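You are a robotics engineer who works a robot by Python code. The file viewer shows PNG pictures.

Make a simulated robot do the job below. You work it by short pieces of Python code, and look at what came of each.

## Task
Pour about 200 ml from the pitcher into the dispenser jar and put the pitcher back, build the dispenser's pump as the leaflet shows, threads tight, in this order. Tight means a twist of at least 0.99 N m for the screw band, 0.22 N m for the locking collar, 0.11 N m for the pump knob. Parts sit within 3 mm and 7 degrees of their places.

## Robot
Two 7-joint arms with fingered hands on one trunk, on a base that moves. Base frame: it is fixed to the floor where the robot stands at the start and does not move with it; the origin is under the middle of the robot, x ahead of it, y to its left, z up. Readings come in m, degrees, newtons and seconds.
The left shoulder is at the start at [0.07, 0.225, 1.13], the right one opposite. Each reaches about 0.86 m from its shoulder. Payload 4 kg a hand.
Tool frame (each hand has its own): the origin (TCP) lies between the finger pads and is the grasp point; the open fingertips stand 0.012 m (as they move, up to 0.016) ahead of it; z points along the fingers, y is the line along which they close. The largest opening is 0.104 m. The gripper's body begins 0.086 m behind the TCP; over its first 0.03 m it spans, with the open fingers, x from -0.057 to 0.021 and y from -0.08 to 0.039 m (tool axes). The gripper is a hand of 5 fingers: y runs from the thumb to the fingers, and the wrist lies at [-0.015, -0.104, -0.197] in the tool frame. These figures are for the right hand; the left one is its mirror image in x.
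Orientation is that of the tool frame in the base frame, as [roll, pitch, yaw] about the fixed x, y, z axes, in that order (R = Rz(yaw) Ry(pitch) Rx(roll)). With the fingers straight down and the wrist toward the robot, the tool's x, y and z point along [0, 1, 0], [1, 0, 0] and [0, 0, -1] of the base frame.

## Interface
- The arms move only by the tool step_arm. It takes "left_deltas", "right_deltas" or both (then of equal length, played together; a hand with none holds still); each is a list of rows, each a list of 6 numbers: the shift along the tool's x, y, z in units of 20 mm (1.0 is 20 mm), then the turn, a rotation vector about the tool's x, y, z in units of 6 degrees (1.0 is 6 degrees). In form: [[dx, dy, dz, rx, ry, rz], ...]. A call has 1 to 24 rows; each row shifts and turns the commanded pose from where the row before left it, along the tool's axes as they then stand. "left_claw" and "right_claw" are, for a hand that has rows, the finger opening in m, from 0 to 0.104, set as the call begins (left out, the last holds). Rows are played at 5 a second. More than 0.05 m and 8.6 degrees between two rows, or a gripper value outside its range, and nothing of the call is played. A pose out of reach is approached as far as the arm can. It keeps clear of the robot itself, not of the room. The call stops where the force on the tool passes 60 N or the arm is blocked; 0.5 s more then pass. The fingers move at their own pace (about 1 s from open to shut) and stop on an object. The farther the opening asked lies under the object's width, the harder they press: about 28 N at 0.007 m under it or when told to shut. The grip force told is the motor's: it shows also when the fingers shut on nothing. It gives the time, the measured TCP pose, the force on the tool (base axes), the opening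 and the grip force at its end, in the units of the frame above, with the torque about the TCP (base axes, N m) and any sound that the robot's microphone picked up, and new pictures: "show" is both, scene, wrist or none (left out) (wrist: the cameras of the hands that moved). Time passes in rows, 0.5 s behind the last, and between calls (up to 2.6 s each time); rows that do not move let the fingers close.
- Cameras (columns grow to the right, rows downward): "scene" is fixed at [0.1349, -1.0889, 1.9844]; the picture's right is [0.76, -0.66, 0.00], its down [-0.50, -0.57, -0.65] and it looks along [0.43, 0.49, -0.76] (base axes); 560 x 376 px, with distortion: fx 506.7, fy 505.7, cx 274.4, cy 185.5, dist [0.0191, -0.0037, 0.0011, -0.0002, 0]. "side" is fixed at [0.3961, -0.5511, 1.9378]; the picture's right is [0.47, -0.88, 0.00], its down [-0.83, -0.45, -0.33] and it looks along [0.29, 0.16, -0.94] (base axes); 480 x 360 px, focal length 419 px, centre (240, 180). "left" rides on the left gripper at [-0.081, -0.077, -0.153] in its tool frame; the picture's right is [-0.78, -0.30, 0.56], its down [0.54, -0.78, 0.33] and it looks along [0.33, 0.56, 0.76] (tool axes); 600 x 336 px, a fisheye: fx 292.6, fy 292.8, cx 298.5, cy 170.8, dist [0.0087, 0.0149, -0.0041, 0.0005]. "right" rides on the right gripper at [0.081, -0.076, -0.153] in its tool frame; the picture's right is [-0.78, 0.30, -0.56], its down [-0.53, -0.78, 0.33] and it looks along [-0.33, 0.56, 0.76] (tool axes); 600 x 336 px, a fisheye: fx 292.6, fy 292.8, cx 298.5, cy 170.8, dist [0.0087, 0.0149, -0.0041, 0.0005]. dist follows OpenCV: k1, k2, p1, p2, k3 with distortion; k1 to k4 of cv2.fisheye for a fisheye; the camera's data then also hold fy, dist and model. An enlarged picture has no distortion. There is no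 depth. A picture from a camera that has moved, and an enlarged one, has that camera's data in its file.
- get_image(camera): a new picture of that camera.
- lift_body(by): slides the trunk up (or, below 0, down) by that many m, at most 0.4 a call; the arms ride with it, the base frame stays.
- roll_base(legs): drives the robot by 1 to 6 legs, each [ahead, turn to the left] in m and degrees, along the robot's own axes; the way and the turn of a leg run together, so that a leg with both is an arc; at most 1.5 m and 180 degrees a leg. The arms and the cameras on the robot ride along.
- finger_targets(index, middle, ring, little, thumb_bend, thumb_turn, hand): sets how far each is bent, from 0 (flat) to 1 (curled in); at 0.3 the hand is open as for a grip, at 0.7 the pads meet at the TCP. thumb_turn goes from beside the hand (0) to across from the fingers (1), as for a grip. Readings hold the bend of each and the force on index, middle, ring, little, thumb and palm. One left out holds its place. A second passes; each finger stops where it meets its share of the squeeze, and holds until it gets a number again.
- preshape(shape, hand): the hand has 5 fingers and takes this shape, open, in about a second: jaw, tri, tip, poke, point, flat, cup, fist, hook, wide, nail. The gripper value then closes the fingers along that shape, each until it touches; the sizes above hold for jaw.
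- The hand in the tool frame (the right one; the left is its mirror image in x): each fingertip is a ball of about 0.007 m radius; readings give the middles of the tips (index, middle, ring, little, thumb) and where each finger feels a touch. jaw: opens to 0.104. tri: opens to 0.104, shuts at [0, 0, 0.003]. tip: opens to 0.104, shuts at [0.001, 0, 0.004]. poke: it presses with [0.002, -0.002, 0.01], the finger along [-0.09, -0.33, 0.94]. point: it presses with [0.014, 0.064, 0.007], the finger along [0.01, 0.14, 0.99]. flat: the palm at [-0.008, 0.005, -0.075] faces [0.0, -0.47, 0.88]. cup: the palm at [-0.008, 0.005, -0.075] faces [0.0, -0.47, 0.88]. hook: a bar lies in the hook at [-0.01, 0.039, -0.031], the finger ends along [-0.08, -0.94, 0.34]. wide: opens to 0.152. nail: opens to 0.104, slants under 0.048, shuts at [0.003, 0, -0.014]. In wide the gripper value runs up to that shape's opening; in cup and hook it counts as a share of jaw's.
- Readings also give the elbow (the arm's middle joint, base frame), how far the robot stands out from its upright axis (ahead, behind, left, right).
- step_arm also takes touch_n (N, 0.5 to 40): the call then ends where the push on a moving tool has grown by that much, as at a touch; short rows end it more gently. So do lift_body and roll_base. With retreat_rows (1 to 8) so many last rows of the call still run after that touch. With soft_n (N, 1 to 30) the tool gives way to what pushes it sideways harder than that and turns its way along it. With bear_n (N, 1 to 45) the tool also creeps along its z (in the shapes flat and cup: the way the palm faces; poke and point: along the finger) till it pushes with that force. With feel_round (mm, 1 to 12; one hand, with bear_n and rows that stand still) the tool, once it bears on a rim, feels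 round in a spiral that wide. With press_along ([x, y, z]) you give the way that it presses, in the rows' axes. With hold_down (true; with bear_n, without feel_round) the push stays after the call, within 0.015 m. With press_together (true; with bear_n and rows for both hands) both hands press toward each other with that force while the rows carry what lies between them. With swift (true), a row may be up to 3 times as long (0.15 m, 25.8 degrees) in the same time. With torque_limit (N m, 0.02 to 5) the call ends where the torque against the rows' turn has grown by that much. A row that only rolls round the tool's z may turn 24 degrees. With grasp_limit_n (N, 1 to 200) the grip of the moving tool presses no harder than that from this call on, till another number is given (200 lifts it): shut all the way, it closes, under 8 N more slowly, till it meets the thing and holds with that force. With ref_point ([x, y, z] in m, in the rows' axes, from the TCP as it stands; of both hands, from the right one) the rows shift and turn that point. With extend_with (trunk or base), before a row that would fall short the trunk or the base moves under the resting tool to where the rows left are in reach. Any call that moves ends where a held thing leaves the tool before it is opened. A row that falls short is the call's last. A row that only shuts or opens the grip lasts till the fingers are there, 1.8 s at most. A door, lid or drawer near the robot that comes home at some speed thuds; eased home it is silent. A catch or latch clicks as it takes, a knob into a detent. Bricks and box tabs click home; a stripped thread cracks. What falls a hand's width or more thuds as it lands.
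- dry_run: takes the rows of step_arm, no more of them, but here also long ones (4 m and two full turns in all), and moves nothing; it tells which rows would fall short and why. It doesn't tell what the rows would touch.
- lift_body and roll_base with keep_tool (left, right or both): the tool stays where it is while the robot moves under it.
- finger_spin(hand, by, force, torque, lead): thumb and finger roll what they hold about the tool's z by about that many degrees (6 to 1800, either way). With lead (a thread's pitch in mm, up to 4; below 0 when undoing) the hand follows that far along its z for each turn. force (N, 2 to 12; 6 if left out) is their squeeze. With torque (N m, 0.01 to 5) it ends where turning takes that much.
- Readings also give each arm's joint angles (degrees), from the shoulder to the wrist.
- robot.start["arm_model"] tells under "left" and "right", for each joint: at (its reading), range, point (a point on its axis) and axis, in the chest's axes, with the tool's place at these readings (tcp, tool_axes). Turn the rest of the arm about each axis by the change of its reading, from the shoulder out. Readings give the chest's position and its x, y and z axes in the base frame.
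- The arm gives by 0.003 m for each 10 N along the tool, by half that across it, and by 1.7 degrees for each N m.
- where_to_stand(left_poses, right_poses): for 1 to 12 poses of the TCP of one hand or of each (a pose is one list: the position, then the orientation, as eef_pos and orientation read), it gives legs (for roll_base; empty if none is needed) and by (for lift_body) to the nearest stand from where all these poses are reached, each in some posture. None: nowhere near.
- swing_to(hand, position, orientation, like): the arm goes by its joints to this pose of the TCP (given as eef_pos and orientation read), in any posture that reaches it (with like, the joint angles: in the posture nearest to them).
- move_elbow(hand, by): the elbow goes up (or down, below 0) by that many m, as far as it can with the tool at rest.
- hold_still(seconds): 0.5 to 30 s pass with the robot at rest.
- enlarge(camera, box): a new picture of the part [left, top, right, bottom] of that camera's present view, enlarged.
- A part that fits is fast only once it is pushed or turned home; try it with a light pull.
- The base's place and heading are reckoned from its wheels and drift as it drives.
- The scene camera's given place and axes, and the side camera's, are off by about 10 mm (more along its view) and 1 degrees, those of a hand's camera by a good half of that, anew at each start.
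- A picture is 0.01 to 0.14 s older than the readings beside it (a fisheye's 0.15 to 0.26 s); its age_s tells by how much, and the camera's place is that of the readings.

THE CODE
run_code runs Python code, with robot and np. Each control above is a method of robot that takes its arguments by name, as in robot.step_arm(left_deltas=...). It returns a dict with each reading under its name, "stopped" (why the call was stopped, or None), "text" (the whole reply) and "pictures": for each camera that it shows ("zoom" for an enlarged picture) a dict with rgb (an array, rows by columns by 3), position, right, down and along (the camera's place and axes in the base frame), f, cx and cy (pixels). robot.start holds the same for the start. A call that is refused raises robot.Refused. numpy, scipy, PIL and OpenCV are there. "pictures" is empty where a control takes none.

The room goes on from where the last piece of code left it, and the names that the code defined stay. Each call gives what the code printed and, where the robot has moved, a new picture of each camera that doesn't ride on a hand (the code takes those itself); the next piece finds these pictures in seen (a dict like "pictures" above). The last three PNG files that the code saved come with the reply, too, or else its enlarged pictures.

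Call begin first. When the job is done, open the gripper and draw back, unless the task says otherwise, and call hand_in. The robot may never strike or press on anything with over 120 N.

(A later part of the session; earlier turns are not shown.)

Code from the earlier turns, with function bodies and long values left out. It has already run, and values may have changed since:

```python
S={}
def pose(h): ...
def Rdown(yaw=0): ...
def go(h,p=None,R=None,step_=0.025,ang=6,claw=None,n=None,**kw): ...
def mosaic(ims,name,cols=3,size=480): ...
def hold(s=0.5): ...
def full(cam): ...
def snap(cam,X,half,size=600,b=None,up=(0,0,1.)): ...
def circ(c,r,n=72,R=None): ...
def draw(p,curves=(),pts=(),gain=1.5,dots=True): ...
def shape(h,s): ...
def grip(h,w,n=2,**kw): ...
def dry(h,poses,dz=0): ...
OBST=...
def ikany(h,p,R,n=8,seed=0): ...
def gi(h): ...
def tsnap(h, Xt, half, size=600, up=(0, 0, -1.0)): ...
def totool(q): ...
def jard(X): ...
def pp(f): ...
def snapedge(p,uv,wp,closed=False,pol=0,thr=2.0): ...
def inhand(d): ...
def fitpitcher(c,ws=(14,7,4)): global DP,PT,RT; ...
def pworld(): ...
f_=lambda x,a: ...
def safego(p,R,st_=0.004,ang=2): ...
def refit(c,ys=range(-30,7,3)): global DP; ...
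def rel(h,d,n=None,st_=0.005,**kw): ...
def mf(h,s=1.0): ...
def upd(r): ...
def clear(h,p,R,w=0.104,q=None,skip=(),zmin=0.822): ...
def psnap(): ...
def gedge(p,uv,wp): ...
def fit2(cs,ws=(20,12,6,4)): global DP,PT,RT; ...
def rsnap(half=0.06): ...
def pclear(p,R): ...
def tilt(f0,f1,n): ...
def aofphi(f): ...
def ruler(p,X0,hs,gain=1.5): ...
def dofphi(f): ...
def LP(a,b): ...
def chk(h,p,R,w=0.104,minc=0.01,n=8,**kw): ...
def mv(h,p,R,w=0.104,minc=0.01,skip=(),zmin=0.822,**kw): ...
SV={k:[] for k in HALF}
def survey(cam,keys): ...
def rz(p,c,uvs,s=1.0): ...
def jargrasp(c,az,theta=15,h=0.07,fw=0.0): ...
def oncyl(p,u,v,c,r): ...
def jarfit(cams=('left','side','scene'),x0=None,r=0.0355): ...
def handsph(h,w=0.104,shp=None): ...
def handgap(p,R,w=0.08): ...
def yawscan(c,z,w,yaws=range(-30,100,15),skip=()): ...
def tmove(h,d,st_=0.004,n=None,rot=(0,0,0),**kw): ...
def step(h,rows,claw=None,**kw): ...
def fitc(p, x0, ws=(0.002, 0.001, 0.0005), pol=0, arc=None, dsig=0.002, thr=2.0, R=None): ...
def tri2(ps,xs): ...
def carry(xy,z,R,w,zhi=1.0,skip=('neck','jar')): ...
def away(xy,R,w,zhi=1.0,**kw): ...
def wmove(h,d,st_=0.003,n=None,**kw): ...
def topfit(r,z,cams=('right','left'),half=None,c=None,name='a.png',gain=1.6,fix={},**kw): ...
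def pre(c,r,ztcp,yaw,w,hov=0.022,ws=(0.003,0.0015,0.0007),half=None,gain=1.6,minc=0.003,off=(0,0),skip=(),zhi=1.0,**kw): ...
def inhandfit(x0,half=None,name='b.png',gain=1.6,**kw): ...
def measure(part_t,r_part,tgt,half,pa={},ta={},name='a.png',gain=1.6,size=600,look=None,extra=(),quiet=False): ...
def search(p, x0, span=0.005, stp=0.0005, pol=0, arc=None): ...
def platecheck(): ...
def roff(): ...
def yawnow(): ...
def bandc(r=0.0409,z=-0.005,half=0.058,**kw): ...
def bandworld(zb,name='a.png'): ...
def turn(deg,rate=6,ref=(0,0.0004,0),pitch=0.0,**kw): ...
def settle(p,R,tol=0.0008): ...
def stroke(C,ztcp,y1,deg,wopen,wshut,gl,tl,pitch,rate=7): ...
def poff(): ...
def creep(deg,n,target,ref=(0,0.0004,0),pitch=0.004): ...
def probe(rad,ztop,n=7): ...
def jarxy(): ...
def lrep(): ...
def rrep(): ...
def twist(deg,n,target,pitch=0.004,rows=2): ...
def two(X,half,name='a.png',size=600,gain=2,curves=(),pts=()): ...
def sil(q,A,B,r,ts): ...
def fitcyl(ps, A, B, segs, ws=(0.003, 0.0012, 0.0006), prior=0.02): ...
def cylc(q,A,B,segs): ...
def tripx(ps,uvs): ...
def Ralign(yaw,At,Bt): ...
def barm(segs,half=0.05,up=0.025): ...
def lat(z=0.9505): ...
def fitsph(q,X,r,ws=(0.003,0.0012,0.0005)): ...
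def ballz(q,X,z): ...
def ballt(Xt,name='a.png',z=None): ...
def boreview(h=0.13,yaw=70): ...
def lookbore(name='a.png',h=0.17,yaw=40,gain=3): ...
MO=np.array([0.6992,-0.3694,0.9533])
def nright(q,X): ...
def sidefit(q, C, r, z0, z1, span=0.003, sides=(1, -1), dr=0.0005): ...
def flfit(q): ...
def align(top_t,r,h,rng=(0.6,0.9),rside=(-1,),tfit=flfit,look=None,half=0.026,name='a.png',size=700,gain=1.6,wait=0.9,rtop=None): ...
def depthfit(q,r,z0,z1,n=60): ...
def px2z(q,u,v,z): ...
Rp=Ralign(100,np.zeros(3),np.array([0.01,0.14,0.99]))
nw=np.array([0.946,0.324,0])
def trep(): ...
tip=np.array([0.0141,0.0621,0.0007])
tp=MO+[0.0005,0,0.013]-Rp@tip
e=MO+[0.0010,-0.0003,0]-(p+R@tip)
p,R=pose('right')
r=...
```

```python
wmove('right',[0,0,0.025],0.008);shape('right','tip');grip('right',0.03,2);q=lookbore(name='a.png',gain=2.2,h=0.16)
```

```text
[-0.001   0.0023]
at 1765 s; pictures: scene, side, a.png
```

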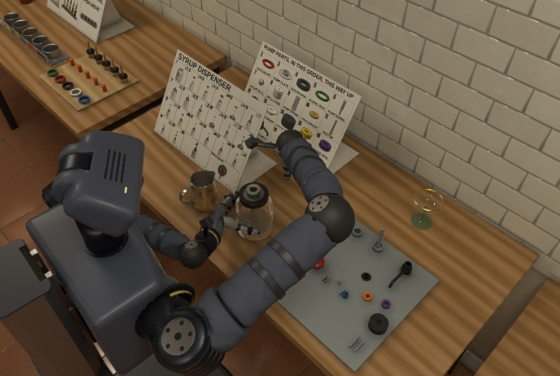

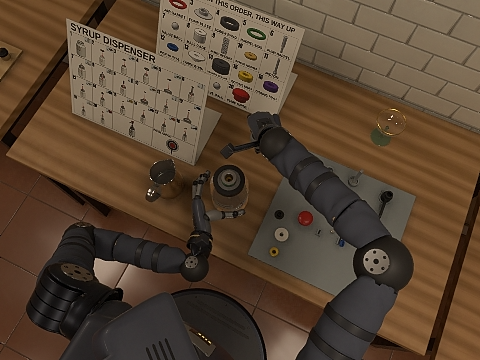

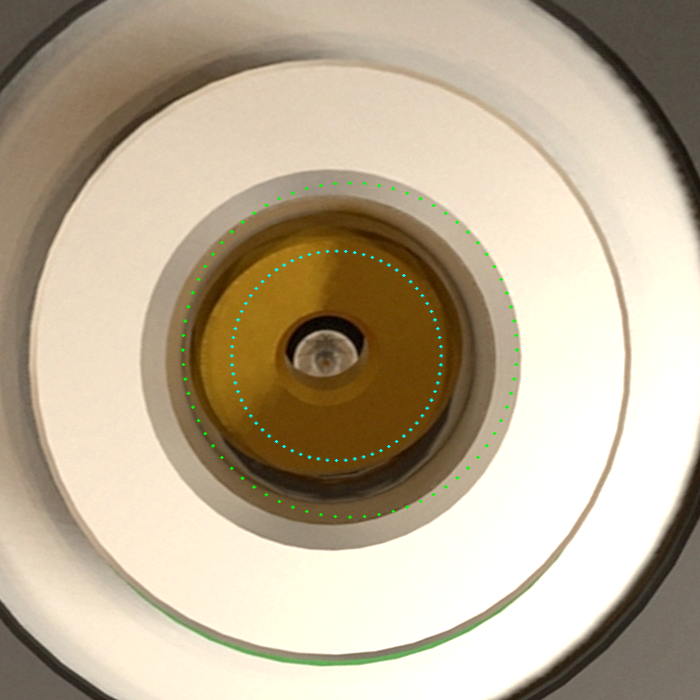

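```python
p,R=pose('right');go('right',[p[0],p[1],1.0],R,0.015);shape('right','point');tip=np.array([0.0141,0.0621,0.0007])
tp=MO+[0.0005,-0.0005,0.013]-Rp@tip;go('right',tp+[0,0,0.035],Rp,0.015,5);go('right',tp,Rp,0.006,touch_n=2);hold(0.9);trep()
def tcen(tx,ty,dz,**kw):
    b=full('right');p,R=b['tool'];e=MO+[tx,ty,0]-(p+R@tip);return wmove('right',[e[0]*0.8,e[1]*0.8,dz],0.001,**kw)
tcen(0.001,-0.0006,-0.006,touch_n=1.5);hold(0.6);trep();tcen(0.001,-0.0006,-0.012,touch_n=1.5);hold(0.6);trep()
p,R=pose('right');r=tcen(0.0012,-0.0006,MO[2]-0.012-(p+R@tip)[2],touch_n=1.5);trep()
for i in range(5):
    if r['stopped']: break
    r=wmove('right',[0,0,-0.0012],0.0006,touch_n=2);trep()
    if S['right_finger forces'][0]>1.2: break
hold(0.6);trep();two(MO+[0,0,0.003],0.03,'c.png')
wmove('right',[0,0,0.03],0.003,touch_n=3);wmove('right',[0,0,0.025],0.008);shape('right','tip');grip('right',0.03,2);q=lookbore(name='a.png',gain=2.2,h=0.16)
```

```text
[ 0.0021 -0.0006  0.0135] [0.5, 0.4, 0.5] [0.0, 0.0, 0.0, 0.0, 0.0, 0.1] None
[0.0014 0.001  0.0069] [0.2, -0.3, -0.4] [0.0, 0.1, 0.0, 0.0, 0.0, 0.1] None
[ 0.0019  0.0004 -0.0038] [0.3, -0.4, -0.5] [0.0, 0.0, 0.0, 0.0, 0.0, 0.0] None
[ 0.0027  0.0023 -0.0121] [0.4, 0.1, -0.4] [0.0, 0.0, 0.0, 0.1, 0.1, 0.1] None
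[-0.0005  0.0009 -0.0123] [0.8, 0.4, 1.2] [0.0, 0.0, 0.0, 0.0, 0.1, 0.0] None
[ 0.0009  0.0008 -0.0141] [0.1, -0.4, -0.3] [0.0, 0.0, 0.1, 0.0, 0.1, 0.0] None
[ 0.0003  0.0014 -0.0139] [-0.3, -1.2, 1.8] [1.3, 0.0, 0.0, 0.0, 0.1, 0.0] [[0.0102, 0.0688, 0.0054], None, None, None, None]
[-0.0019  0.0006 -0.0141] [0.2, -0.1, 0.2] [0.7, 0.0, 0.0, 0.0, 0.0, 0.0] [[0.0115, 0.0702, 0.0052], None, None, None, None]
[0.0009 0.0006]
at 1797 s; pictures: scene, side, c.png, a.png
```

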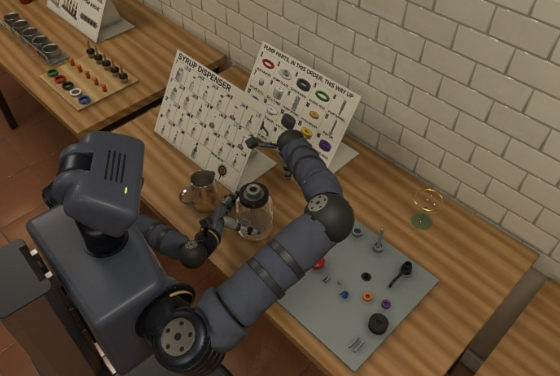

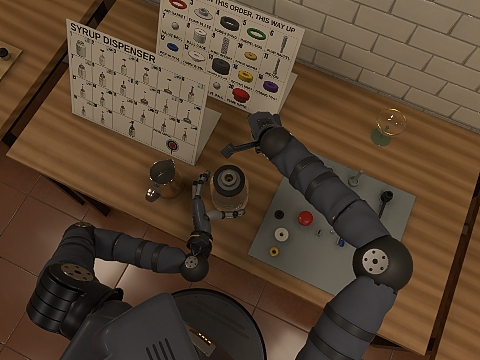

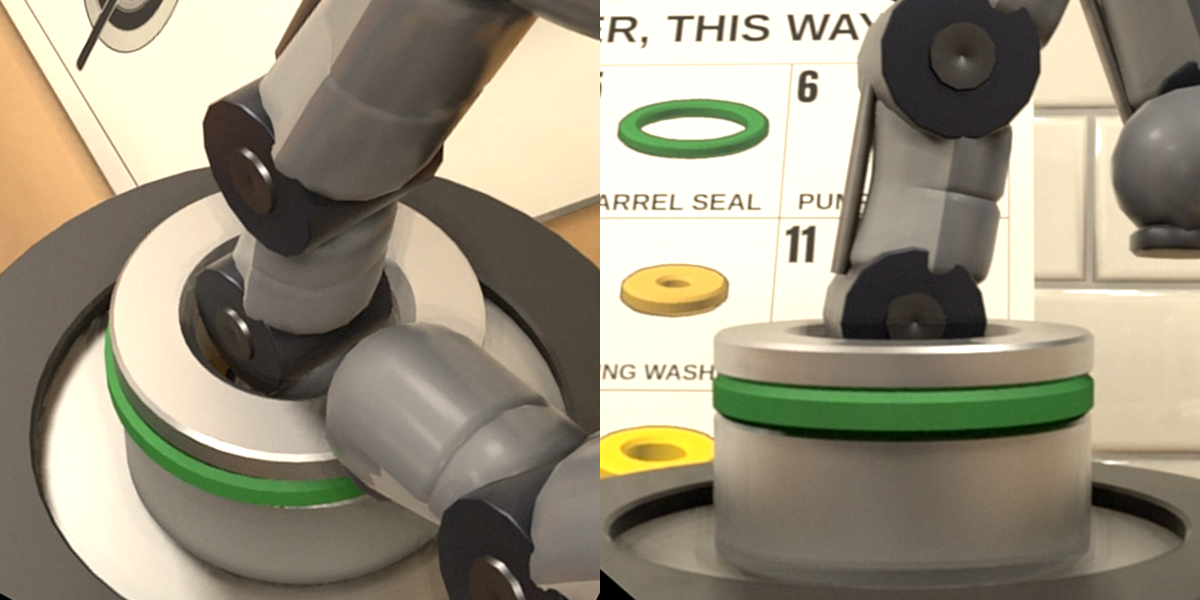

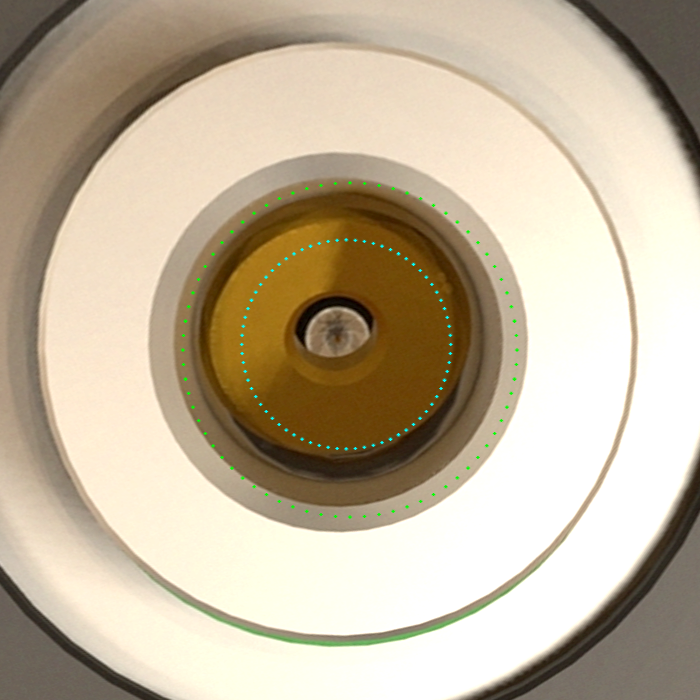

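```python
p,R=pose('right');go('right',[p[0],p[1],1.01],R,0.015)
r=upd(robot.lift_body(by=0.15,keep_tool='both'));print(r['stopped'],S['chest position'],S['left_eef_pos'],S['left_finger forces'])
shape('right','point');Rp=Ralign(18,np.zeros(3),np.array([0.01,0.14,0.99]))
tp=MO+[0.0,0.0,0.013]-Rp@tip;print(dry('right',[(tp+[0,0,0.035],Rp),(tp-[0,0,0.03],Rp)])[:60].split('\n')[0],handgap(tp-[0,0,0.03],Rp,0.104),clear('right',tp-[0,0,0.03],Rp,0.104,skip=('neck','jar')))
assert handgap(tp-[0,0,0.03],Rp,0.104)>0.02
go('right',tp+[0,0,0.04],Rp,0.015,5);go('right',tp,Rp,0.006,touch_n=2);hold(0.9);trep()
p,R=pose('right');T=p+R@tip;two(MO+[0,0,0.008],0.032,size=700,pts=[T,MO],curves=[np.array([T+[0,0,z] for z in np.arange(-0.013,0.02,0.002)]),circ(MO,0.0103)]);
```

```text
None [0.2212, -0.4767, 1.2774] [0.6913, -0.364, 0.8526] [0.0, 0.0, 0.1, 0.0, 0.0, 0.0]
every row is in reach 0.021 (0.143, 'table')
[0.0011 0.     0.0132] [0.3, 0.0, 0.6] [0.0, 0.1, 0.0, 0.0, 0.0, 0.0] None
at 1808 s; pictures: scene, side, a.png
```

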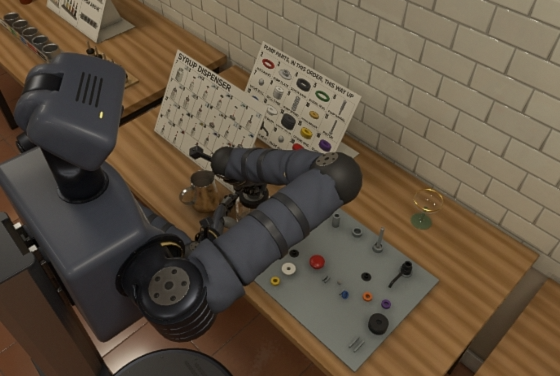

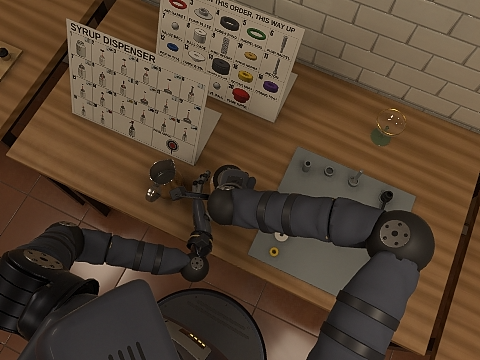

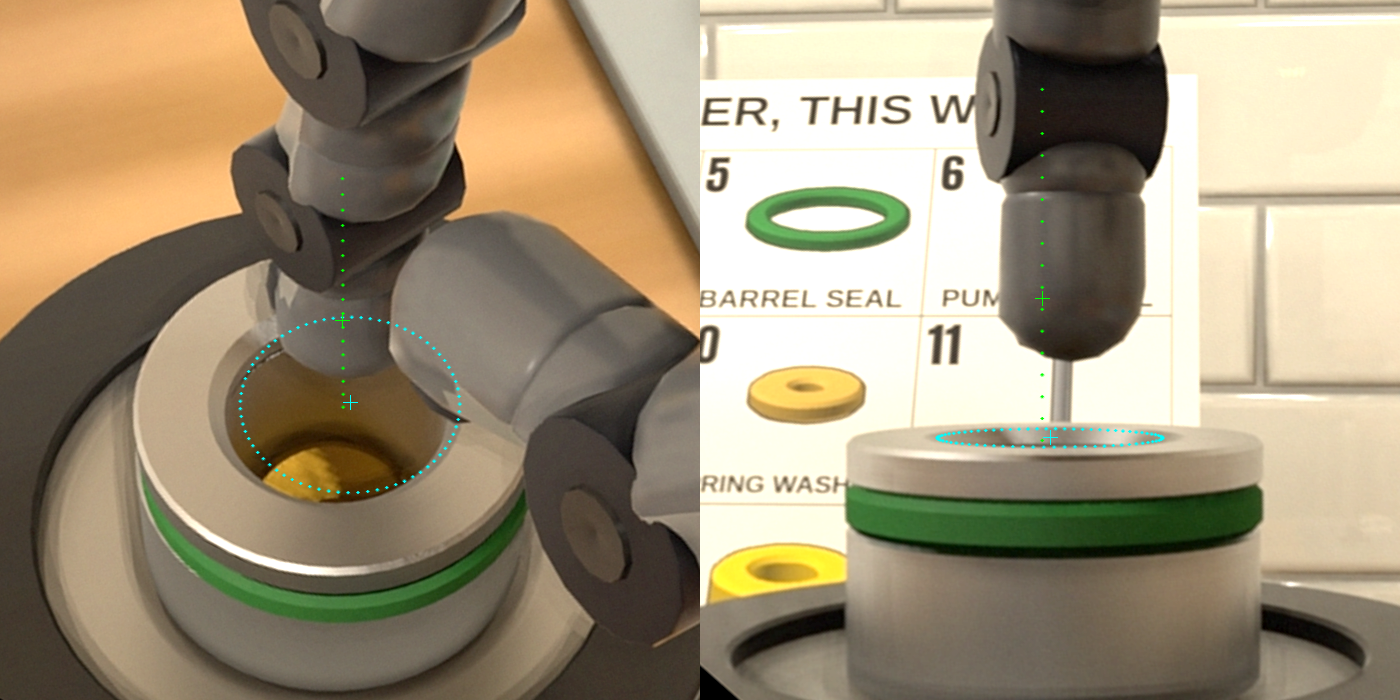

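```python
wmove('right',[0.0002,0.0013,-0.004],0.002);hold(0.5);trep()
r=wmove('right',[0,0,-0.017],0.0012,touch_n=1.5);trep()
for i in range(10):
    r=wmove('right',[0,0,-0.001],n=2);trep();p,R=pose('right')
    if S['right_finger forces'][0]>2.8 or S['right_wrist_force'][2]>4 or (p+R@tip)[2]<MO[2]-0.0175: break
hold(0.6);trep();two(MO+[0,0,0.003],0.03,'c.png')
wmove('right',[0,0,0.03],0.003,touch_n=4);wmove('right',[0,0,0.03],0.008);shape('right','tip');grip('right',0.03,2);q=lookbore(name='a.png',gain=2.2,h=0.16)
```

```text
[0.0016 0.0002 0.0088] [-0.4, 0.1, -0.2] [0.1, 0.1, 0.0, 0.1, 0.0, 0.0] None
[ 0.0033  0.     -0.0072] [-0.3, -0.3, -0.3] [0.0, 0.0, 0.0, 0.0, 0.0, 0.0] None
[ 0.0015  0.0004 -0.0079] [0.1, -0.2, 0.6] [0.0, 0.1, 0.0, 0.0, 0.0, 0.1] None
[ 0.0034  0.0002 -0.0084] [0.6, 0.3, -0.2] [0.1, 0.0, 0.1, 0.0, 0.1, 0.1] None
[ 0.0028 -0.0004 -0.0106] [-0.1, 0.1, 0.4] [0.0, 0.1, 0.0, 0.1, 0.1, 0.0] None
[ 0.0036 -0.0001 -0.0106] [0.7, -0.6, 0.7] [0.0, 0.0, 0.0, 0.1, 0.0, 0.1] None
[ 0.002  -0.0002 -0.0132] [-0.1, 0.2, 0.1] [0.1, 0.1, 0.1, 0.1, 0.0, 0.0] None
[ 0.0014  0.0016 -0.0123] [0.4, 0.4, 0.4] [0.8, 0.0, 0.0, 0.0, 0.0, 0.0] [[0.0101, 0.0699, 0.0057], None, None, None, None]
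[ 0.0016  0.0009 -0.0151] [-0.2, -0.1, 0.6] [0.0, 0.0, 0.0, 0.1, 0.0, 0.1] None
[ 0.0031 -0.0007 -0.0158] [-0.2, -0.7, -0.2] [0.0, 0.0, 0.0, 0.1, 0.0, 0.1] None
[ 0.0022  0.0015 -0.0164] [-0.1, -0.4, 0.1] [0.0, 0.0, 0.0, 0.0, 0.1, 0.0] None
[ 0.0022  0.0015 -0.0164] [0.3, -0.4, -0.4] [0.1, 0.0, 0.0, 0.0, 0.1, 0.1] None
[ 0.004   0.0005 -0.0172] [-0.6, -0.1, 0.2] [0.4, 0.0, 0.1, 0.0, 0.0, 0.0] [[0.013, 0.0655, 0.0043], None, None, None, None]
[-0.0017  0.0008]
at 1831 s; pictures: scene, side, c.png, a.png
```

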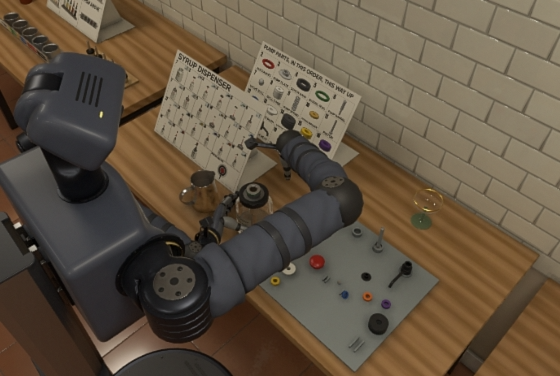

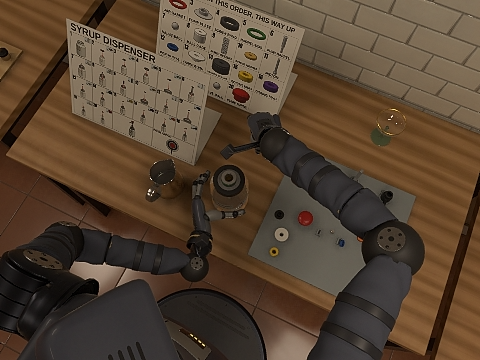

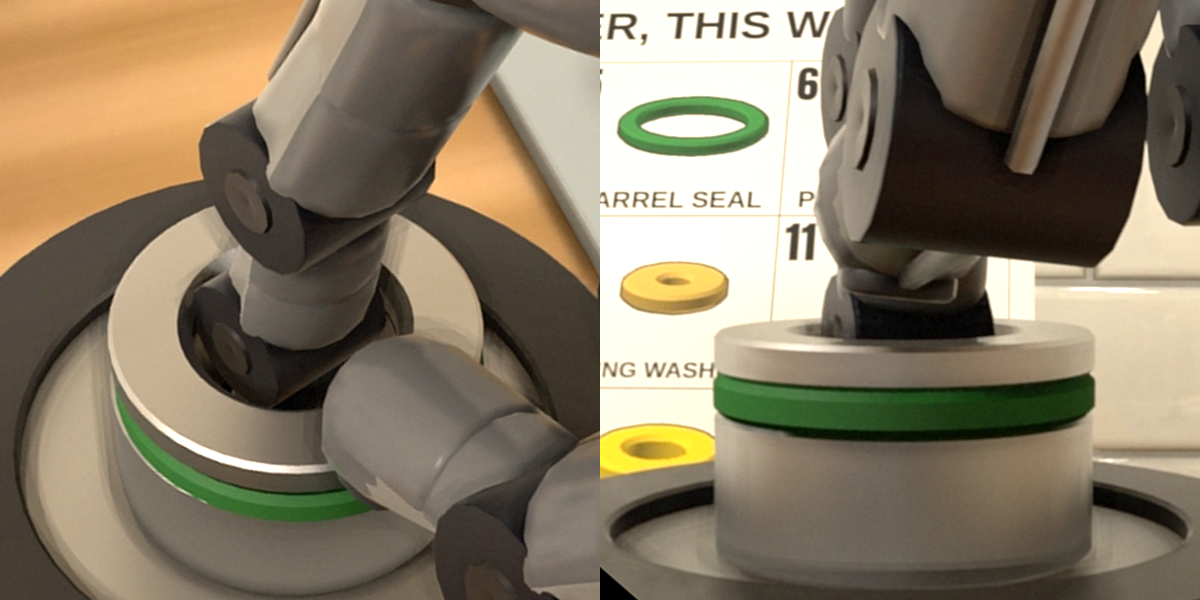

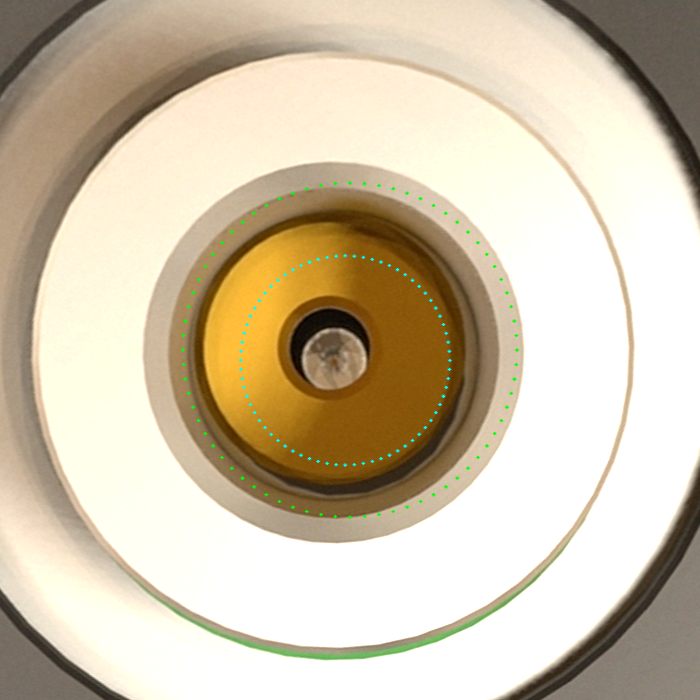

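```python
ps_=np.array([0.907,-0.6605,0.8857]);grip('right',0.026,2)
d=pre(ps_,0.0046,0.878,50,0.026,hov=0.03,off=(0.0005,0.0),gain=1.6,skip=('piston',),zhi=1.0,half=0.02,ws=(0.003,0.0015,0.0006),arc=(60,180));print(d)
q=snap('right',ps_-[0,0,0.04],0.045,700);c=snap('left',ps_-[0,0,0.045],0.06,700)
cv=[circ(ps_,0.0048),circ(np.r_[ps_[:2],0.803],0.0135)];mosaic([draw(q,cv,gain=1.6),draw(c,cv,gain=1.6)],'b.png',2,700)
```

```text
every row is in reach (0.063, 'glass')
seen [ 0.9082 -0.6604  0.8866] 0.07 49 in tool [ 0.0006 -0.0004  0.0213]
[0.0001 0.0006 0.0298]
at 1840 s; pictures: scene, side, a.png, b.png
```

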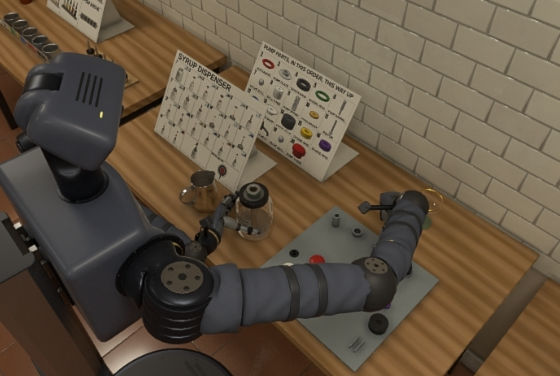

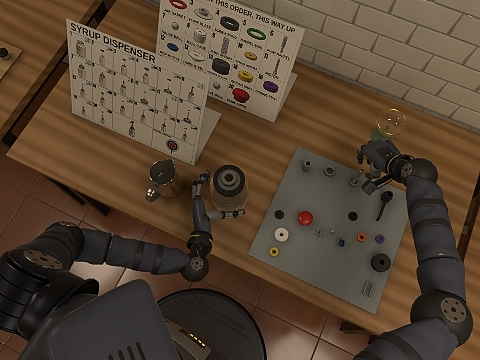

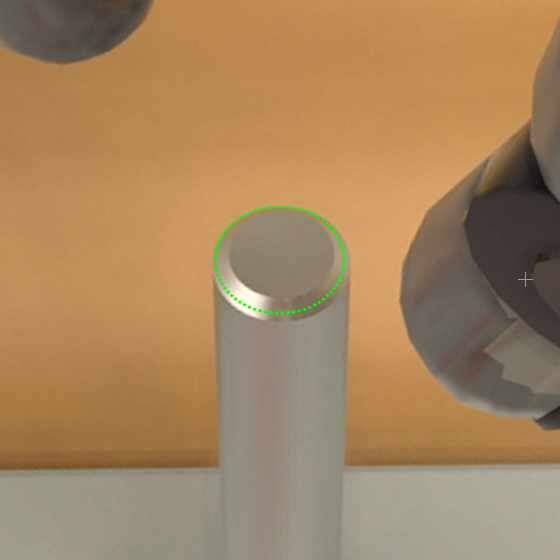

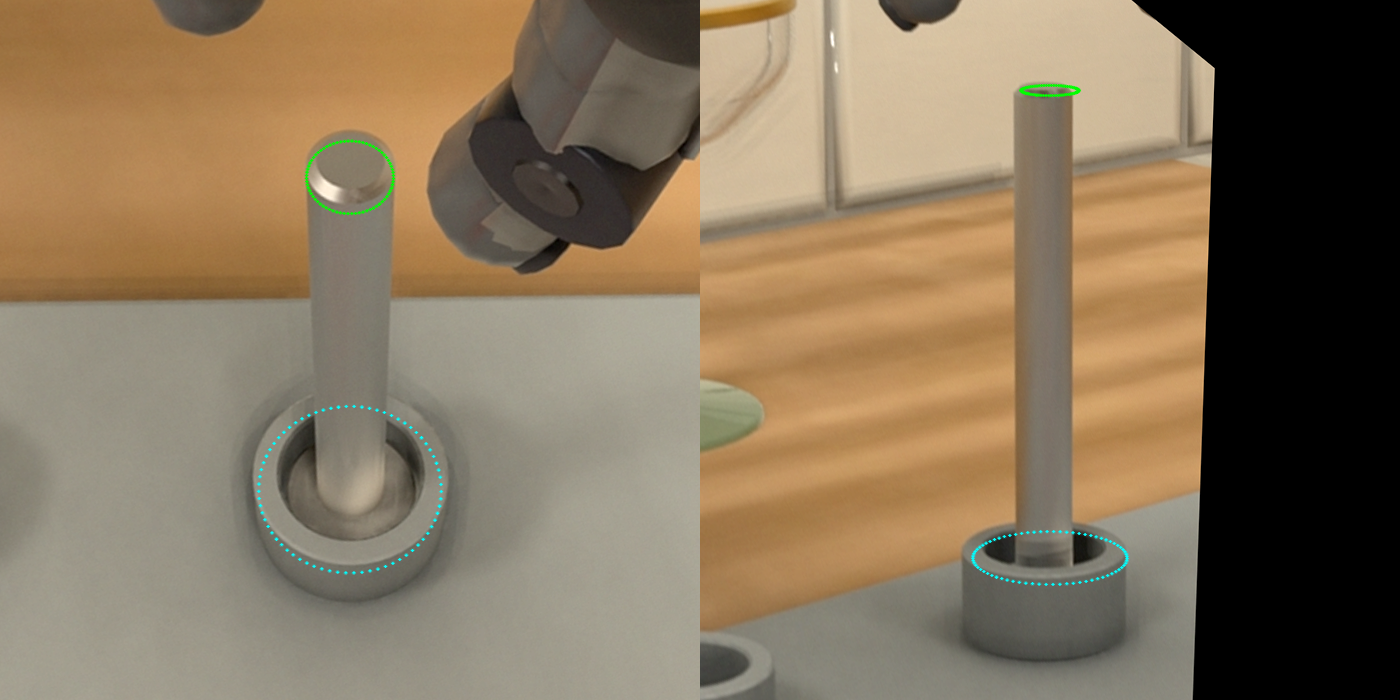

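```python
tmove('right',d,0.005,touch_n=2)
x=inhandfit([0.0005,-0.001,-0.0085,0.0046],name=None,dsig=0.0003,ws=(0.002,0.001,0.0005),arc=(60,180));print(S['right_eef_pos'])
if np.linalg.norm(x[:2]-[0.0005,-0.001])>0.0008: tmove('right',np.r_[x[:2]-[0.0005,-0.001],0],n=1)
grip('right',0.0,6,grasp_limit_n=6);hold(0.5);rrep();print(S.get('right_touch'),S['right_fingertips'])
wmove('right',[0,0,0.005],0.002,touch_n=3);print(mf('right',1.5));rrep();print(S.get('right_touch'))
x=inhandfit([0.0005,-0.001,x[2],0.0046],name='a.png',dsig=0.0003,ws=(0.002,0.001,0.0005),arc=(60,180),half=0.035)
```

```text
in hand [ 0.0009 -0.0012 -0.0082  0.0046] 0.08 57
[0.9091, -0.6604, 0.8777]
yaw 49.7 z 0.8778 w 0.0042 gf 6.2 ff [6.1, 0.0, 0.1, 0.1, 5.9, 0.0] F [0.2, -0.7, -0.5] M [-0.01, 0.01, 0.03] | LM [-0.02, -0.02, 0.03] Lff [0.0, 0.1, 0.0, 0.0, 0.0, 0.1]
[[0.0005, 0.003, 0.0046], None, None, None, [-0.0009, -0.0068, 0.0034]] [[0.0016, 0.0073, 0.0041], [-0.0082, -0.0032, -0.0579], [-0.0251, -0.0036, -0.0655], [-0.0373, -0.005, -0.0695], [-0.0006, -0.0129, 0.0031]]
[ 0.12 -0.05 -0.03]
yaw 49.7 z 0.8827 w 0.0042 gf 6.3 ff [6.1, 0.0, 0.0, 0.0, 5.7, 0.1] F [0.4, 0.3, -0.1] M [0.02, -0.04, -0.02] | LM [-0.01, -0.01, 0.01] Lff [0.1, 0.0, 0.1, 0.0, 0.1, 0.0]
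[[-0.0002, 0.0032, 0.0034], None, None, None, [-0.0012, -0.007, 0.0021]]
in hand [ 0.0004 -0.0026 -0.0074  0.0046] 0.08 57
at 1848 s; pictures: scene, side, a.png
```

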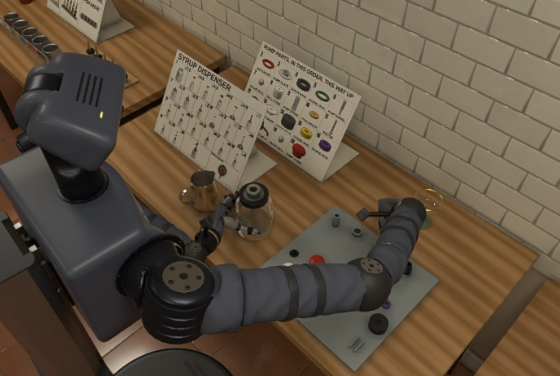

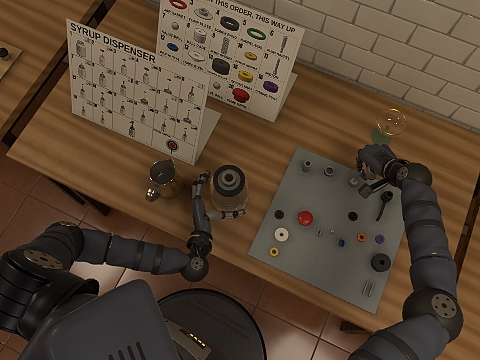

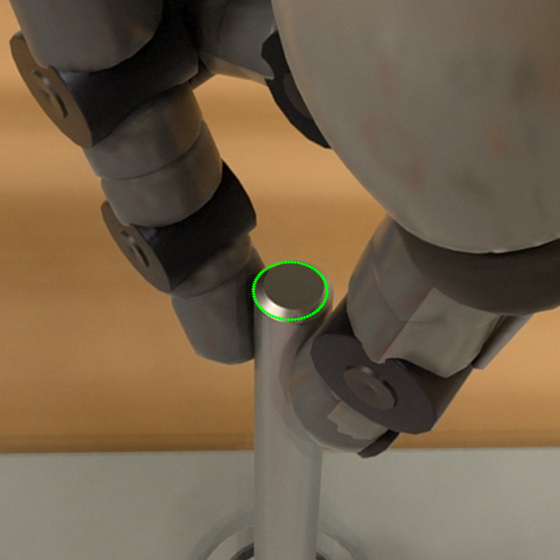

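```python
pt=np.array([0.0,-0.0022,-0.0078]);wmove('right',[0,0,0.02],0.003,touch_n=3);del OBST['piston'];R=Rdown(98)
print(dry('right',[(np.r_[S['right_eef_pos'][:2],1.07],pose('right')[1]),(np.r_[MO[:2],1.07],R),(np.r_[MO[:2],1.02],R)])[:100].split('\n')[0])
p,R0=pose('right');go('right',[p[0],p[1],1.07],R0,0.012);mv('right',np.r_[MO[:2]-(R@np.r_[pt[:2],0])[:2],1.07],R,0.02,0.015,step_=0.012,ang=3.5);wmove('right',[0,0,-0.019],0.004,touch_n=2);hold(1.2);rrep()
p,R=pose('right');A=p+R@pt
ps=[snap('right',MO+[0,0,0.035],0.045,760),snap('left',MO+[0,0,0.022],0.04,760)];mosaic([draw(q,[circ(A,0.0048),circ(A-[0,0,0.098],0.0098),circ(MO,0.019)],gain=1.6) for q in ps],'a.png',2,760)
```

```text
every row is in reach
yaw 97.7 z 1.0510 w 0.0055 gf 5.9 ff [6.1, 0.0, 0.1, 0.1, 5.8, 0.0] F [-0.4, -0.9, -1.0] M [-0.01, 0.01, -0.01] | LM [0.0, 0.0, 0.0] Lff [0.0, 0.0, 0.0, 0.0, 0.0, 0.0]
at 1864 s; pictures: scene, side, a.png
```

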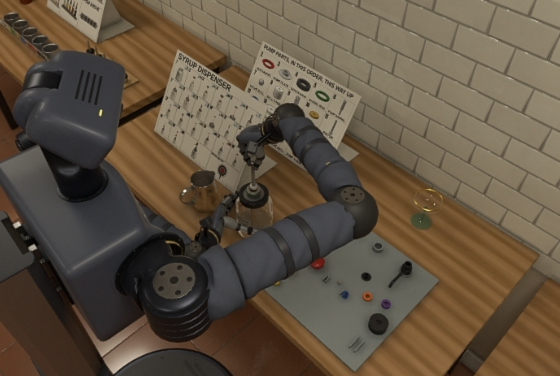

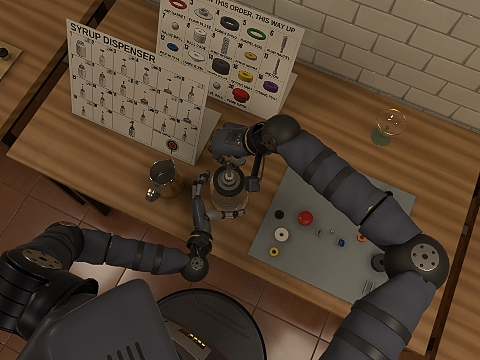

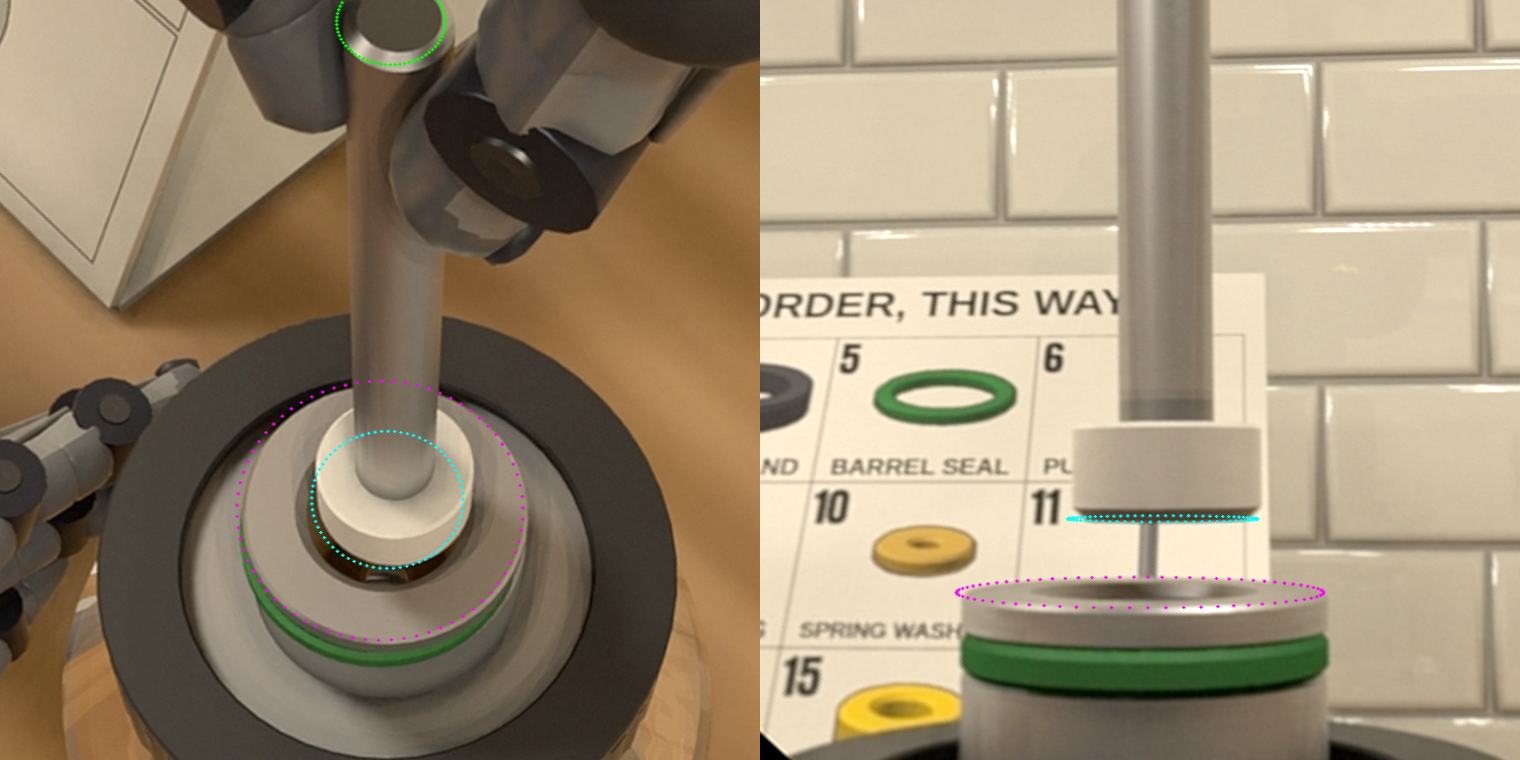

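```python
wmove('right',[0.0003,0.0024,-0.004],0.002);ht=np.array([-0.0003,-0.003,0.080])
d=align(ht,0.0097,0.0098,rng=(0.2,0.8),rtop=0.0096,half=0.028)
```

```text
right-only offset mm [0.3 0.3] dz 13.8
right side off 0.02 (0.12, 30) (0.03, 54) [ 0.6997 -0.3695  0.953 ]
left side off -0.40 0.0102 0.0189 [ 0.6993 -0.3699  0.9533]
offset mm [0.41 0.45] tcp [ 0.6992 -0.3661  1.0468]
at 1865 s; pictures: scene, side, a.png
```

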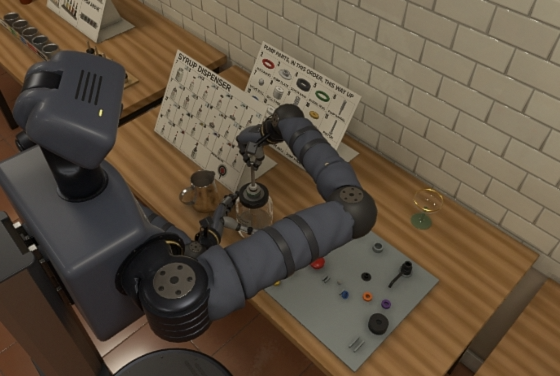

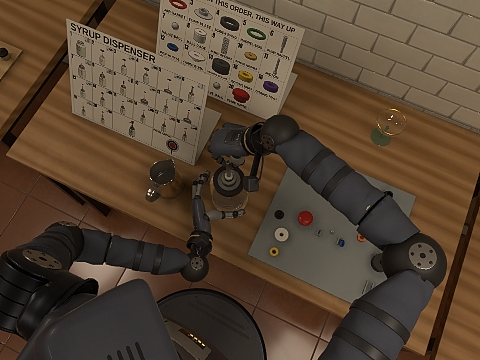

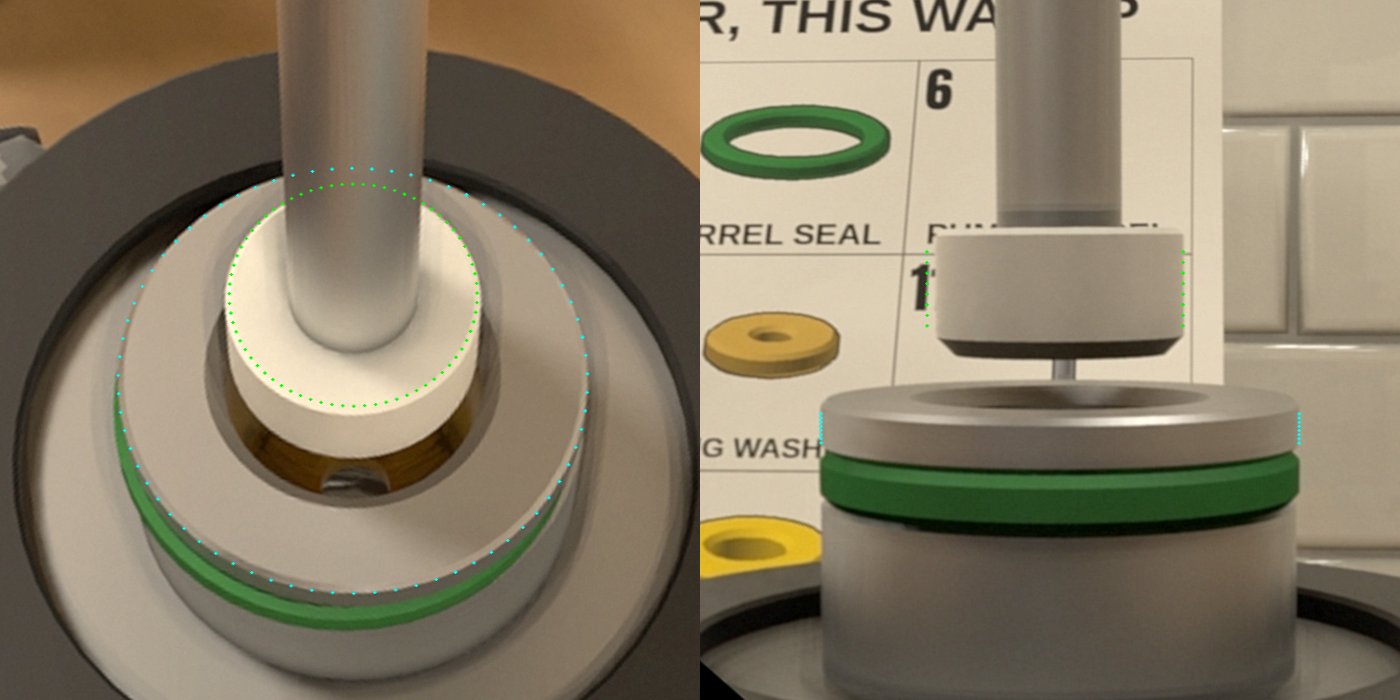

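```python
r=wmove('right',[0,0,-0.012],0.001,touch_n=1.5);print(mf('right',0.6),S['right_eef_pos'])
if not r['stopped']:
    r=wmove('right',[0,0,-0.016],0.0009,touch_n=1.3);print(mf('right',0.6),S['right_eef_pos'])
rrep();two(MO+[0,0,0.005],0.03);
```

```text
[ 0.12  0.01 -0.16] [0.6987, -0.3663, 1.035]
[-0.28 -0.1   0.92] [0.6995, -0.3664, 1.0192]
yaw 97.7 z 1.0192 w 0.0056 gf 6.2 ff [6.1, 0.0, 0.0, 0.1, 5.9, 0.1] F [0.1, -0.2, 1.2] M [0.04, 0.01, 0.01] | LM [-0.02, -0.02, -0.03] Lff [0.0, 0.0, 0.0, 0.0, 0.0, 0.0]
at 1873 s; pictures: scene, side, a.png
```

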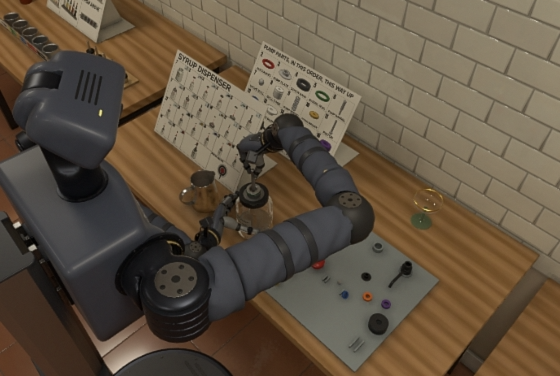

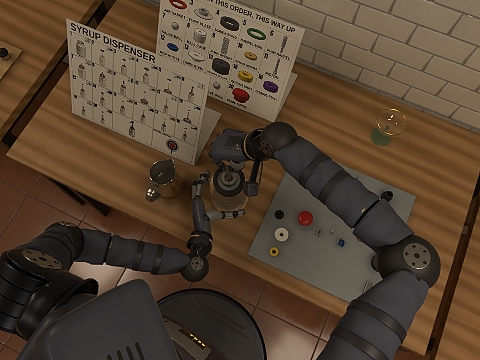

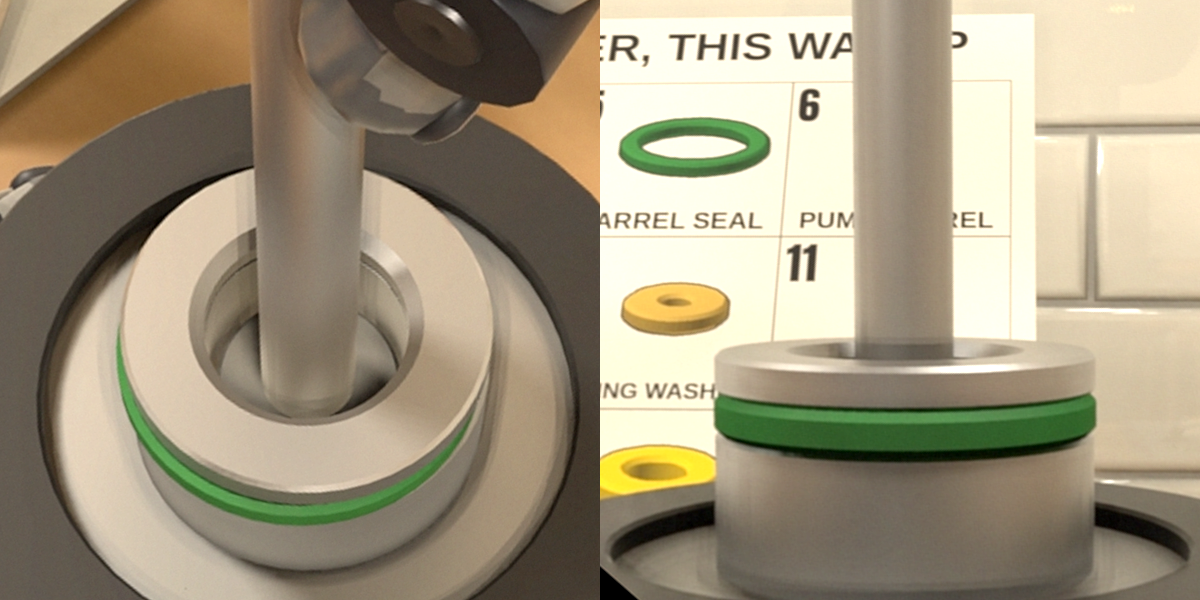

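```python
wmove('right',[0,0,0.0008],n=1);grip('right',0.035,3);wmove('right',[0,0,0.035],0.006,touch_n=2)
LH0=pose('left');wmove('left',[0,0,0.045],0.008,touch_n=3);hold(1.0);lrep();print(handgap(np.r_[MO[:2],0.945],Rdown(100),0.05))
OBST['rod']=(MO[0],MO[1],0.006,1.03)
RT=np.array([MO[0],MO[1],1.0275]);q=snap('right',RT,0.02,600);c=snap('left',np.r_[MO[:2],0.99],0.055,600)
C1,r1,cv1=sidefit(c,RT,0.0048,1.01,1.024);C0,r0,cv0=sidefit(c,RT,0.0048,0.962,0.975);Cf,rf,cvf=sidefit(c,MO,0.019,MO[2]-0.0035,MO[2]-0.0012);print(C1,r1,C0,r0,Cf,rf)
x=fitc(q,np.r_[RT,0.0046],ws=(0.003,0.0015,0.0006),arc=(60,180),dsig=0.0003);print(x)
mosaic([draw(q,[circ(x[0][:3],0.0046)],gain=1.6),draw(c,[cv1,cv0,cvf,circ(RT,0.0048)],gain=1.6)],'a.png',2,600)
```

```text
L w 0.1279 gf 0.1 ff [0.0, 0.0, 0.1, 0.0, 0.0, 0.1] F [0.8, 0.7, -0.1] M [0.01, 0.0, 0.01] 
   tips [[-0.0061, 0.0713, -0.004], [0.0109, 0.0707, -0.0029], [0.0284, 0.0713, -0.0076], [0.0432, 0.0687, -0.0281], [-0.0002, -0.0718, -0.0047]] {}
0.041
[ 0.6992 -0.3693] 0.0049 [ 0.6992 -0.3693] 0.0049499999999999995 [ 0.6991 -0.3688] 0.0188
(array([ 0.6993, -0.3696,  1.0275,  0.0046]), 0.1, 46)
at 1880 s; pictures: scene, side, a.png
```

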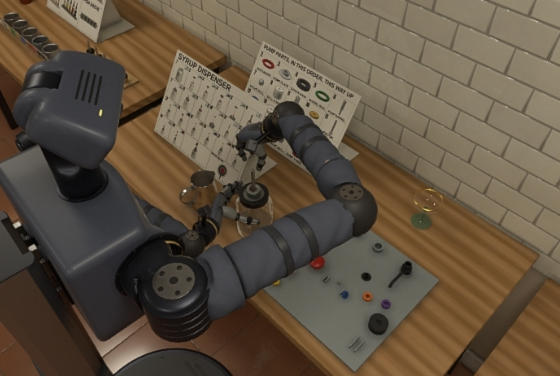

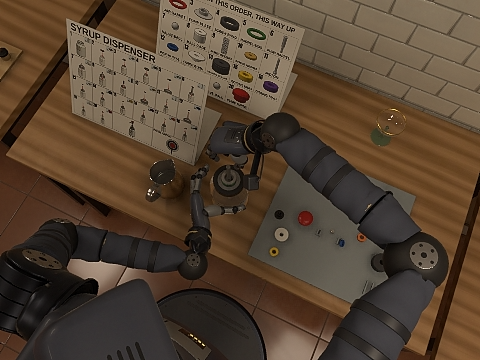

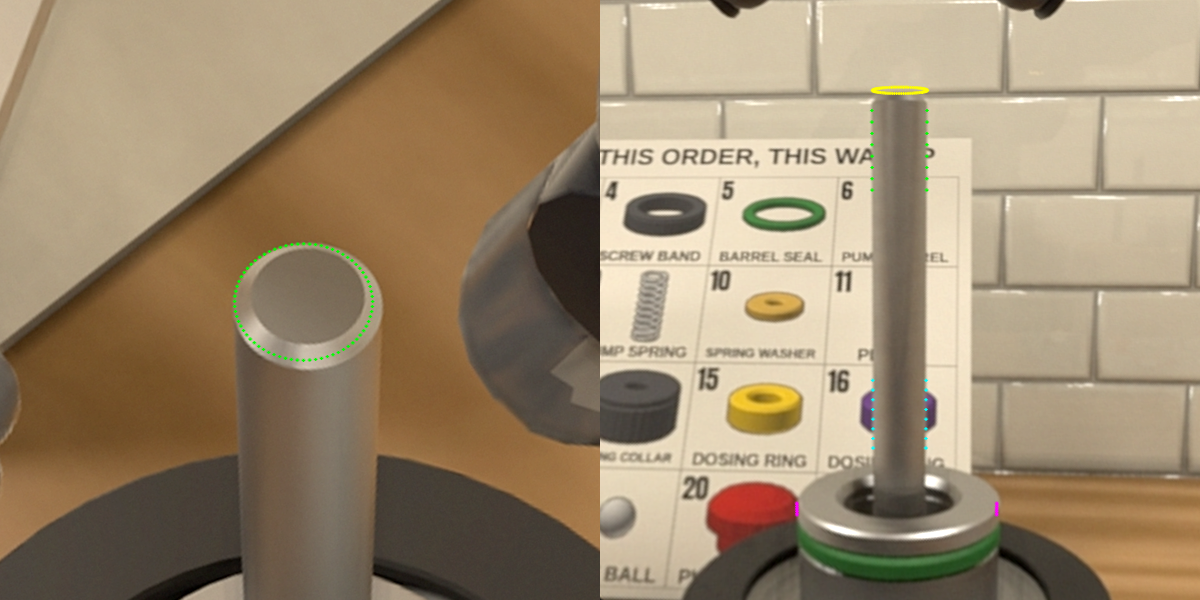

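```python
RT=np.array([0.6994,-0.3697,1.0272]);bl=np.array([0.729,-0.702,0.796]);ims=[]
wmove('right',[0,0,0.012],0.006)
for yaw in (47,-20):
    R=Rdown(yaw);t=np.r_[bl[:2],0.845]+R@[-0.012,0.012,0]
    if yaw==47: away(t[:2],R,0.07,1.07,claw=0.07)
    mv('right',t,R,0.07,0.01,step_=0.02);hold(0.9)
    q=snap('right',bl,0.024,640);ims.append(q);SV['blue%d'%yaw]=q;ims.append(snap('right',bl,0.06,640))
mosaic([draw(q,gain=1.8) for q in ims],'a.png',2,640);print([q['position']-bl for q in ims[::2]])
```

```text
[array([-0.1022,  0.0019,  0.2078]), array([-0.0403,  0.0947,  0.2047])]
at 1893 s; pictures: scene, side, a.png
```

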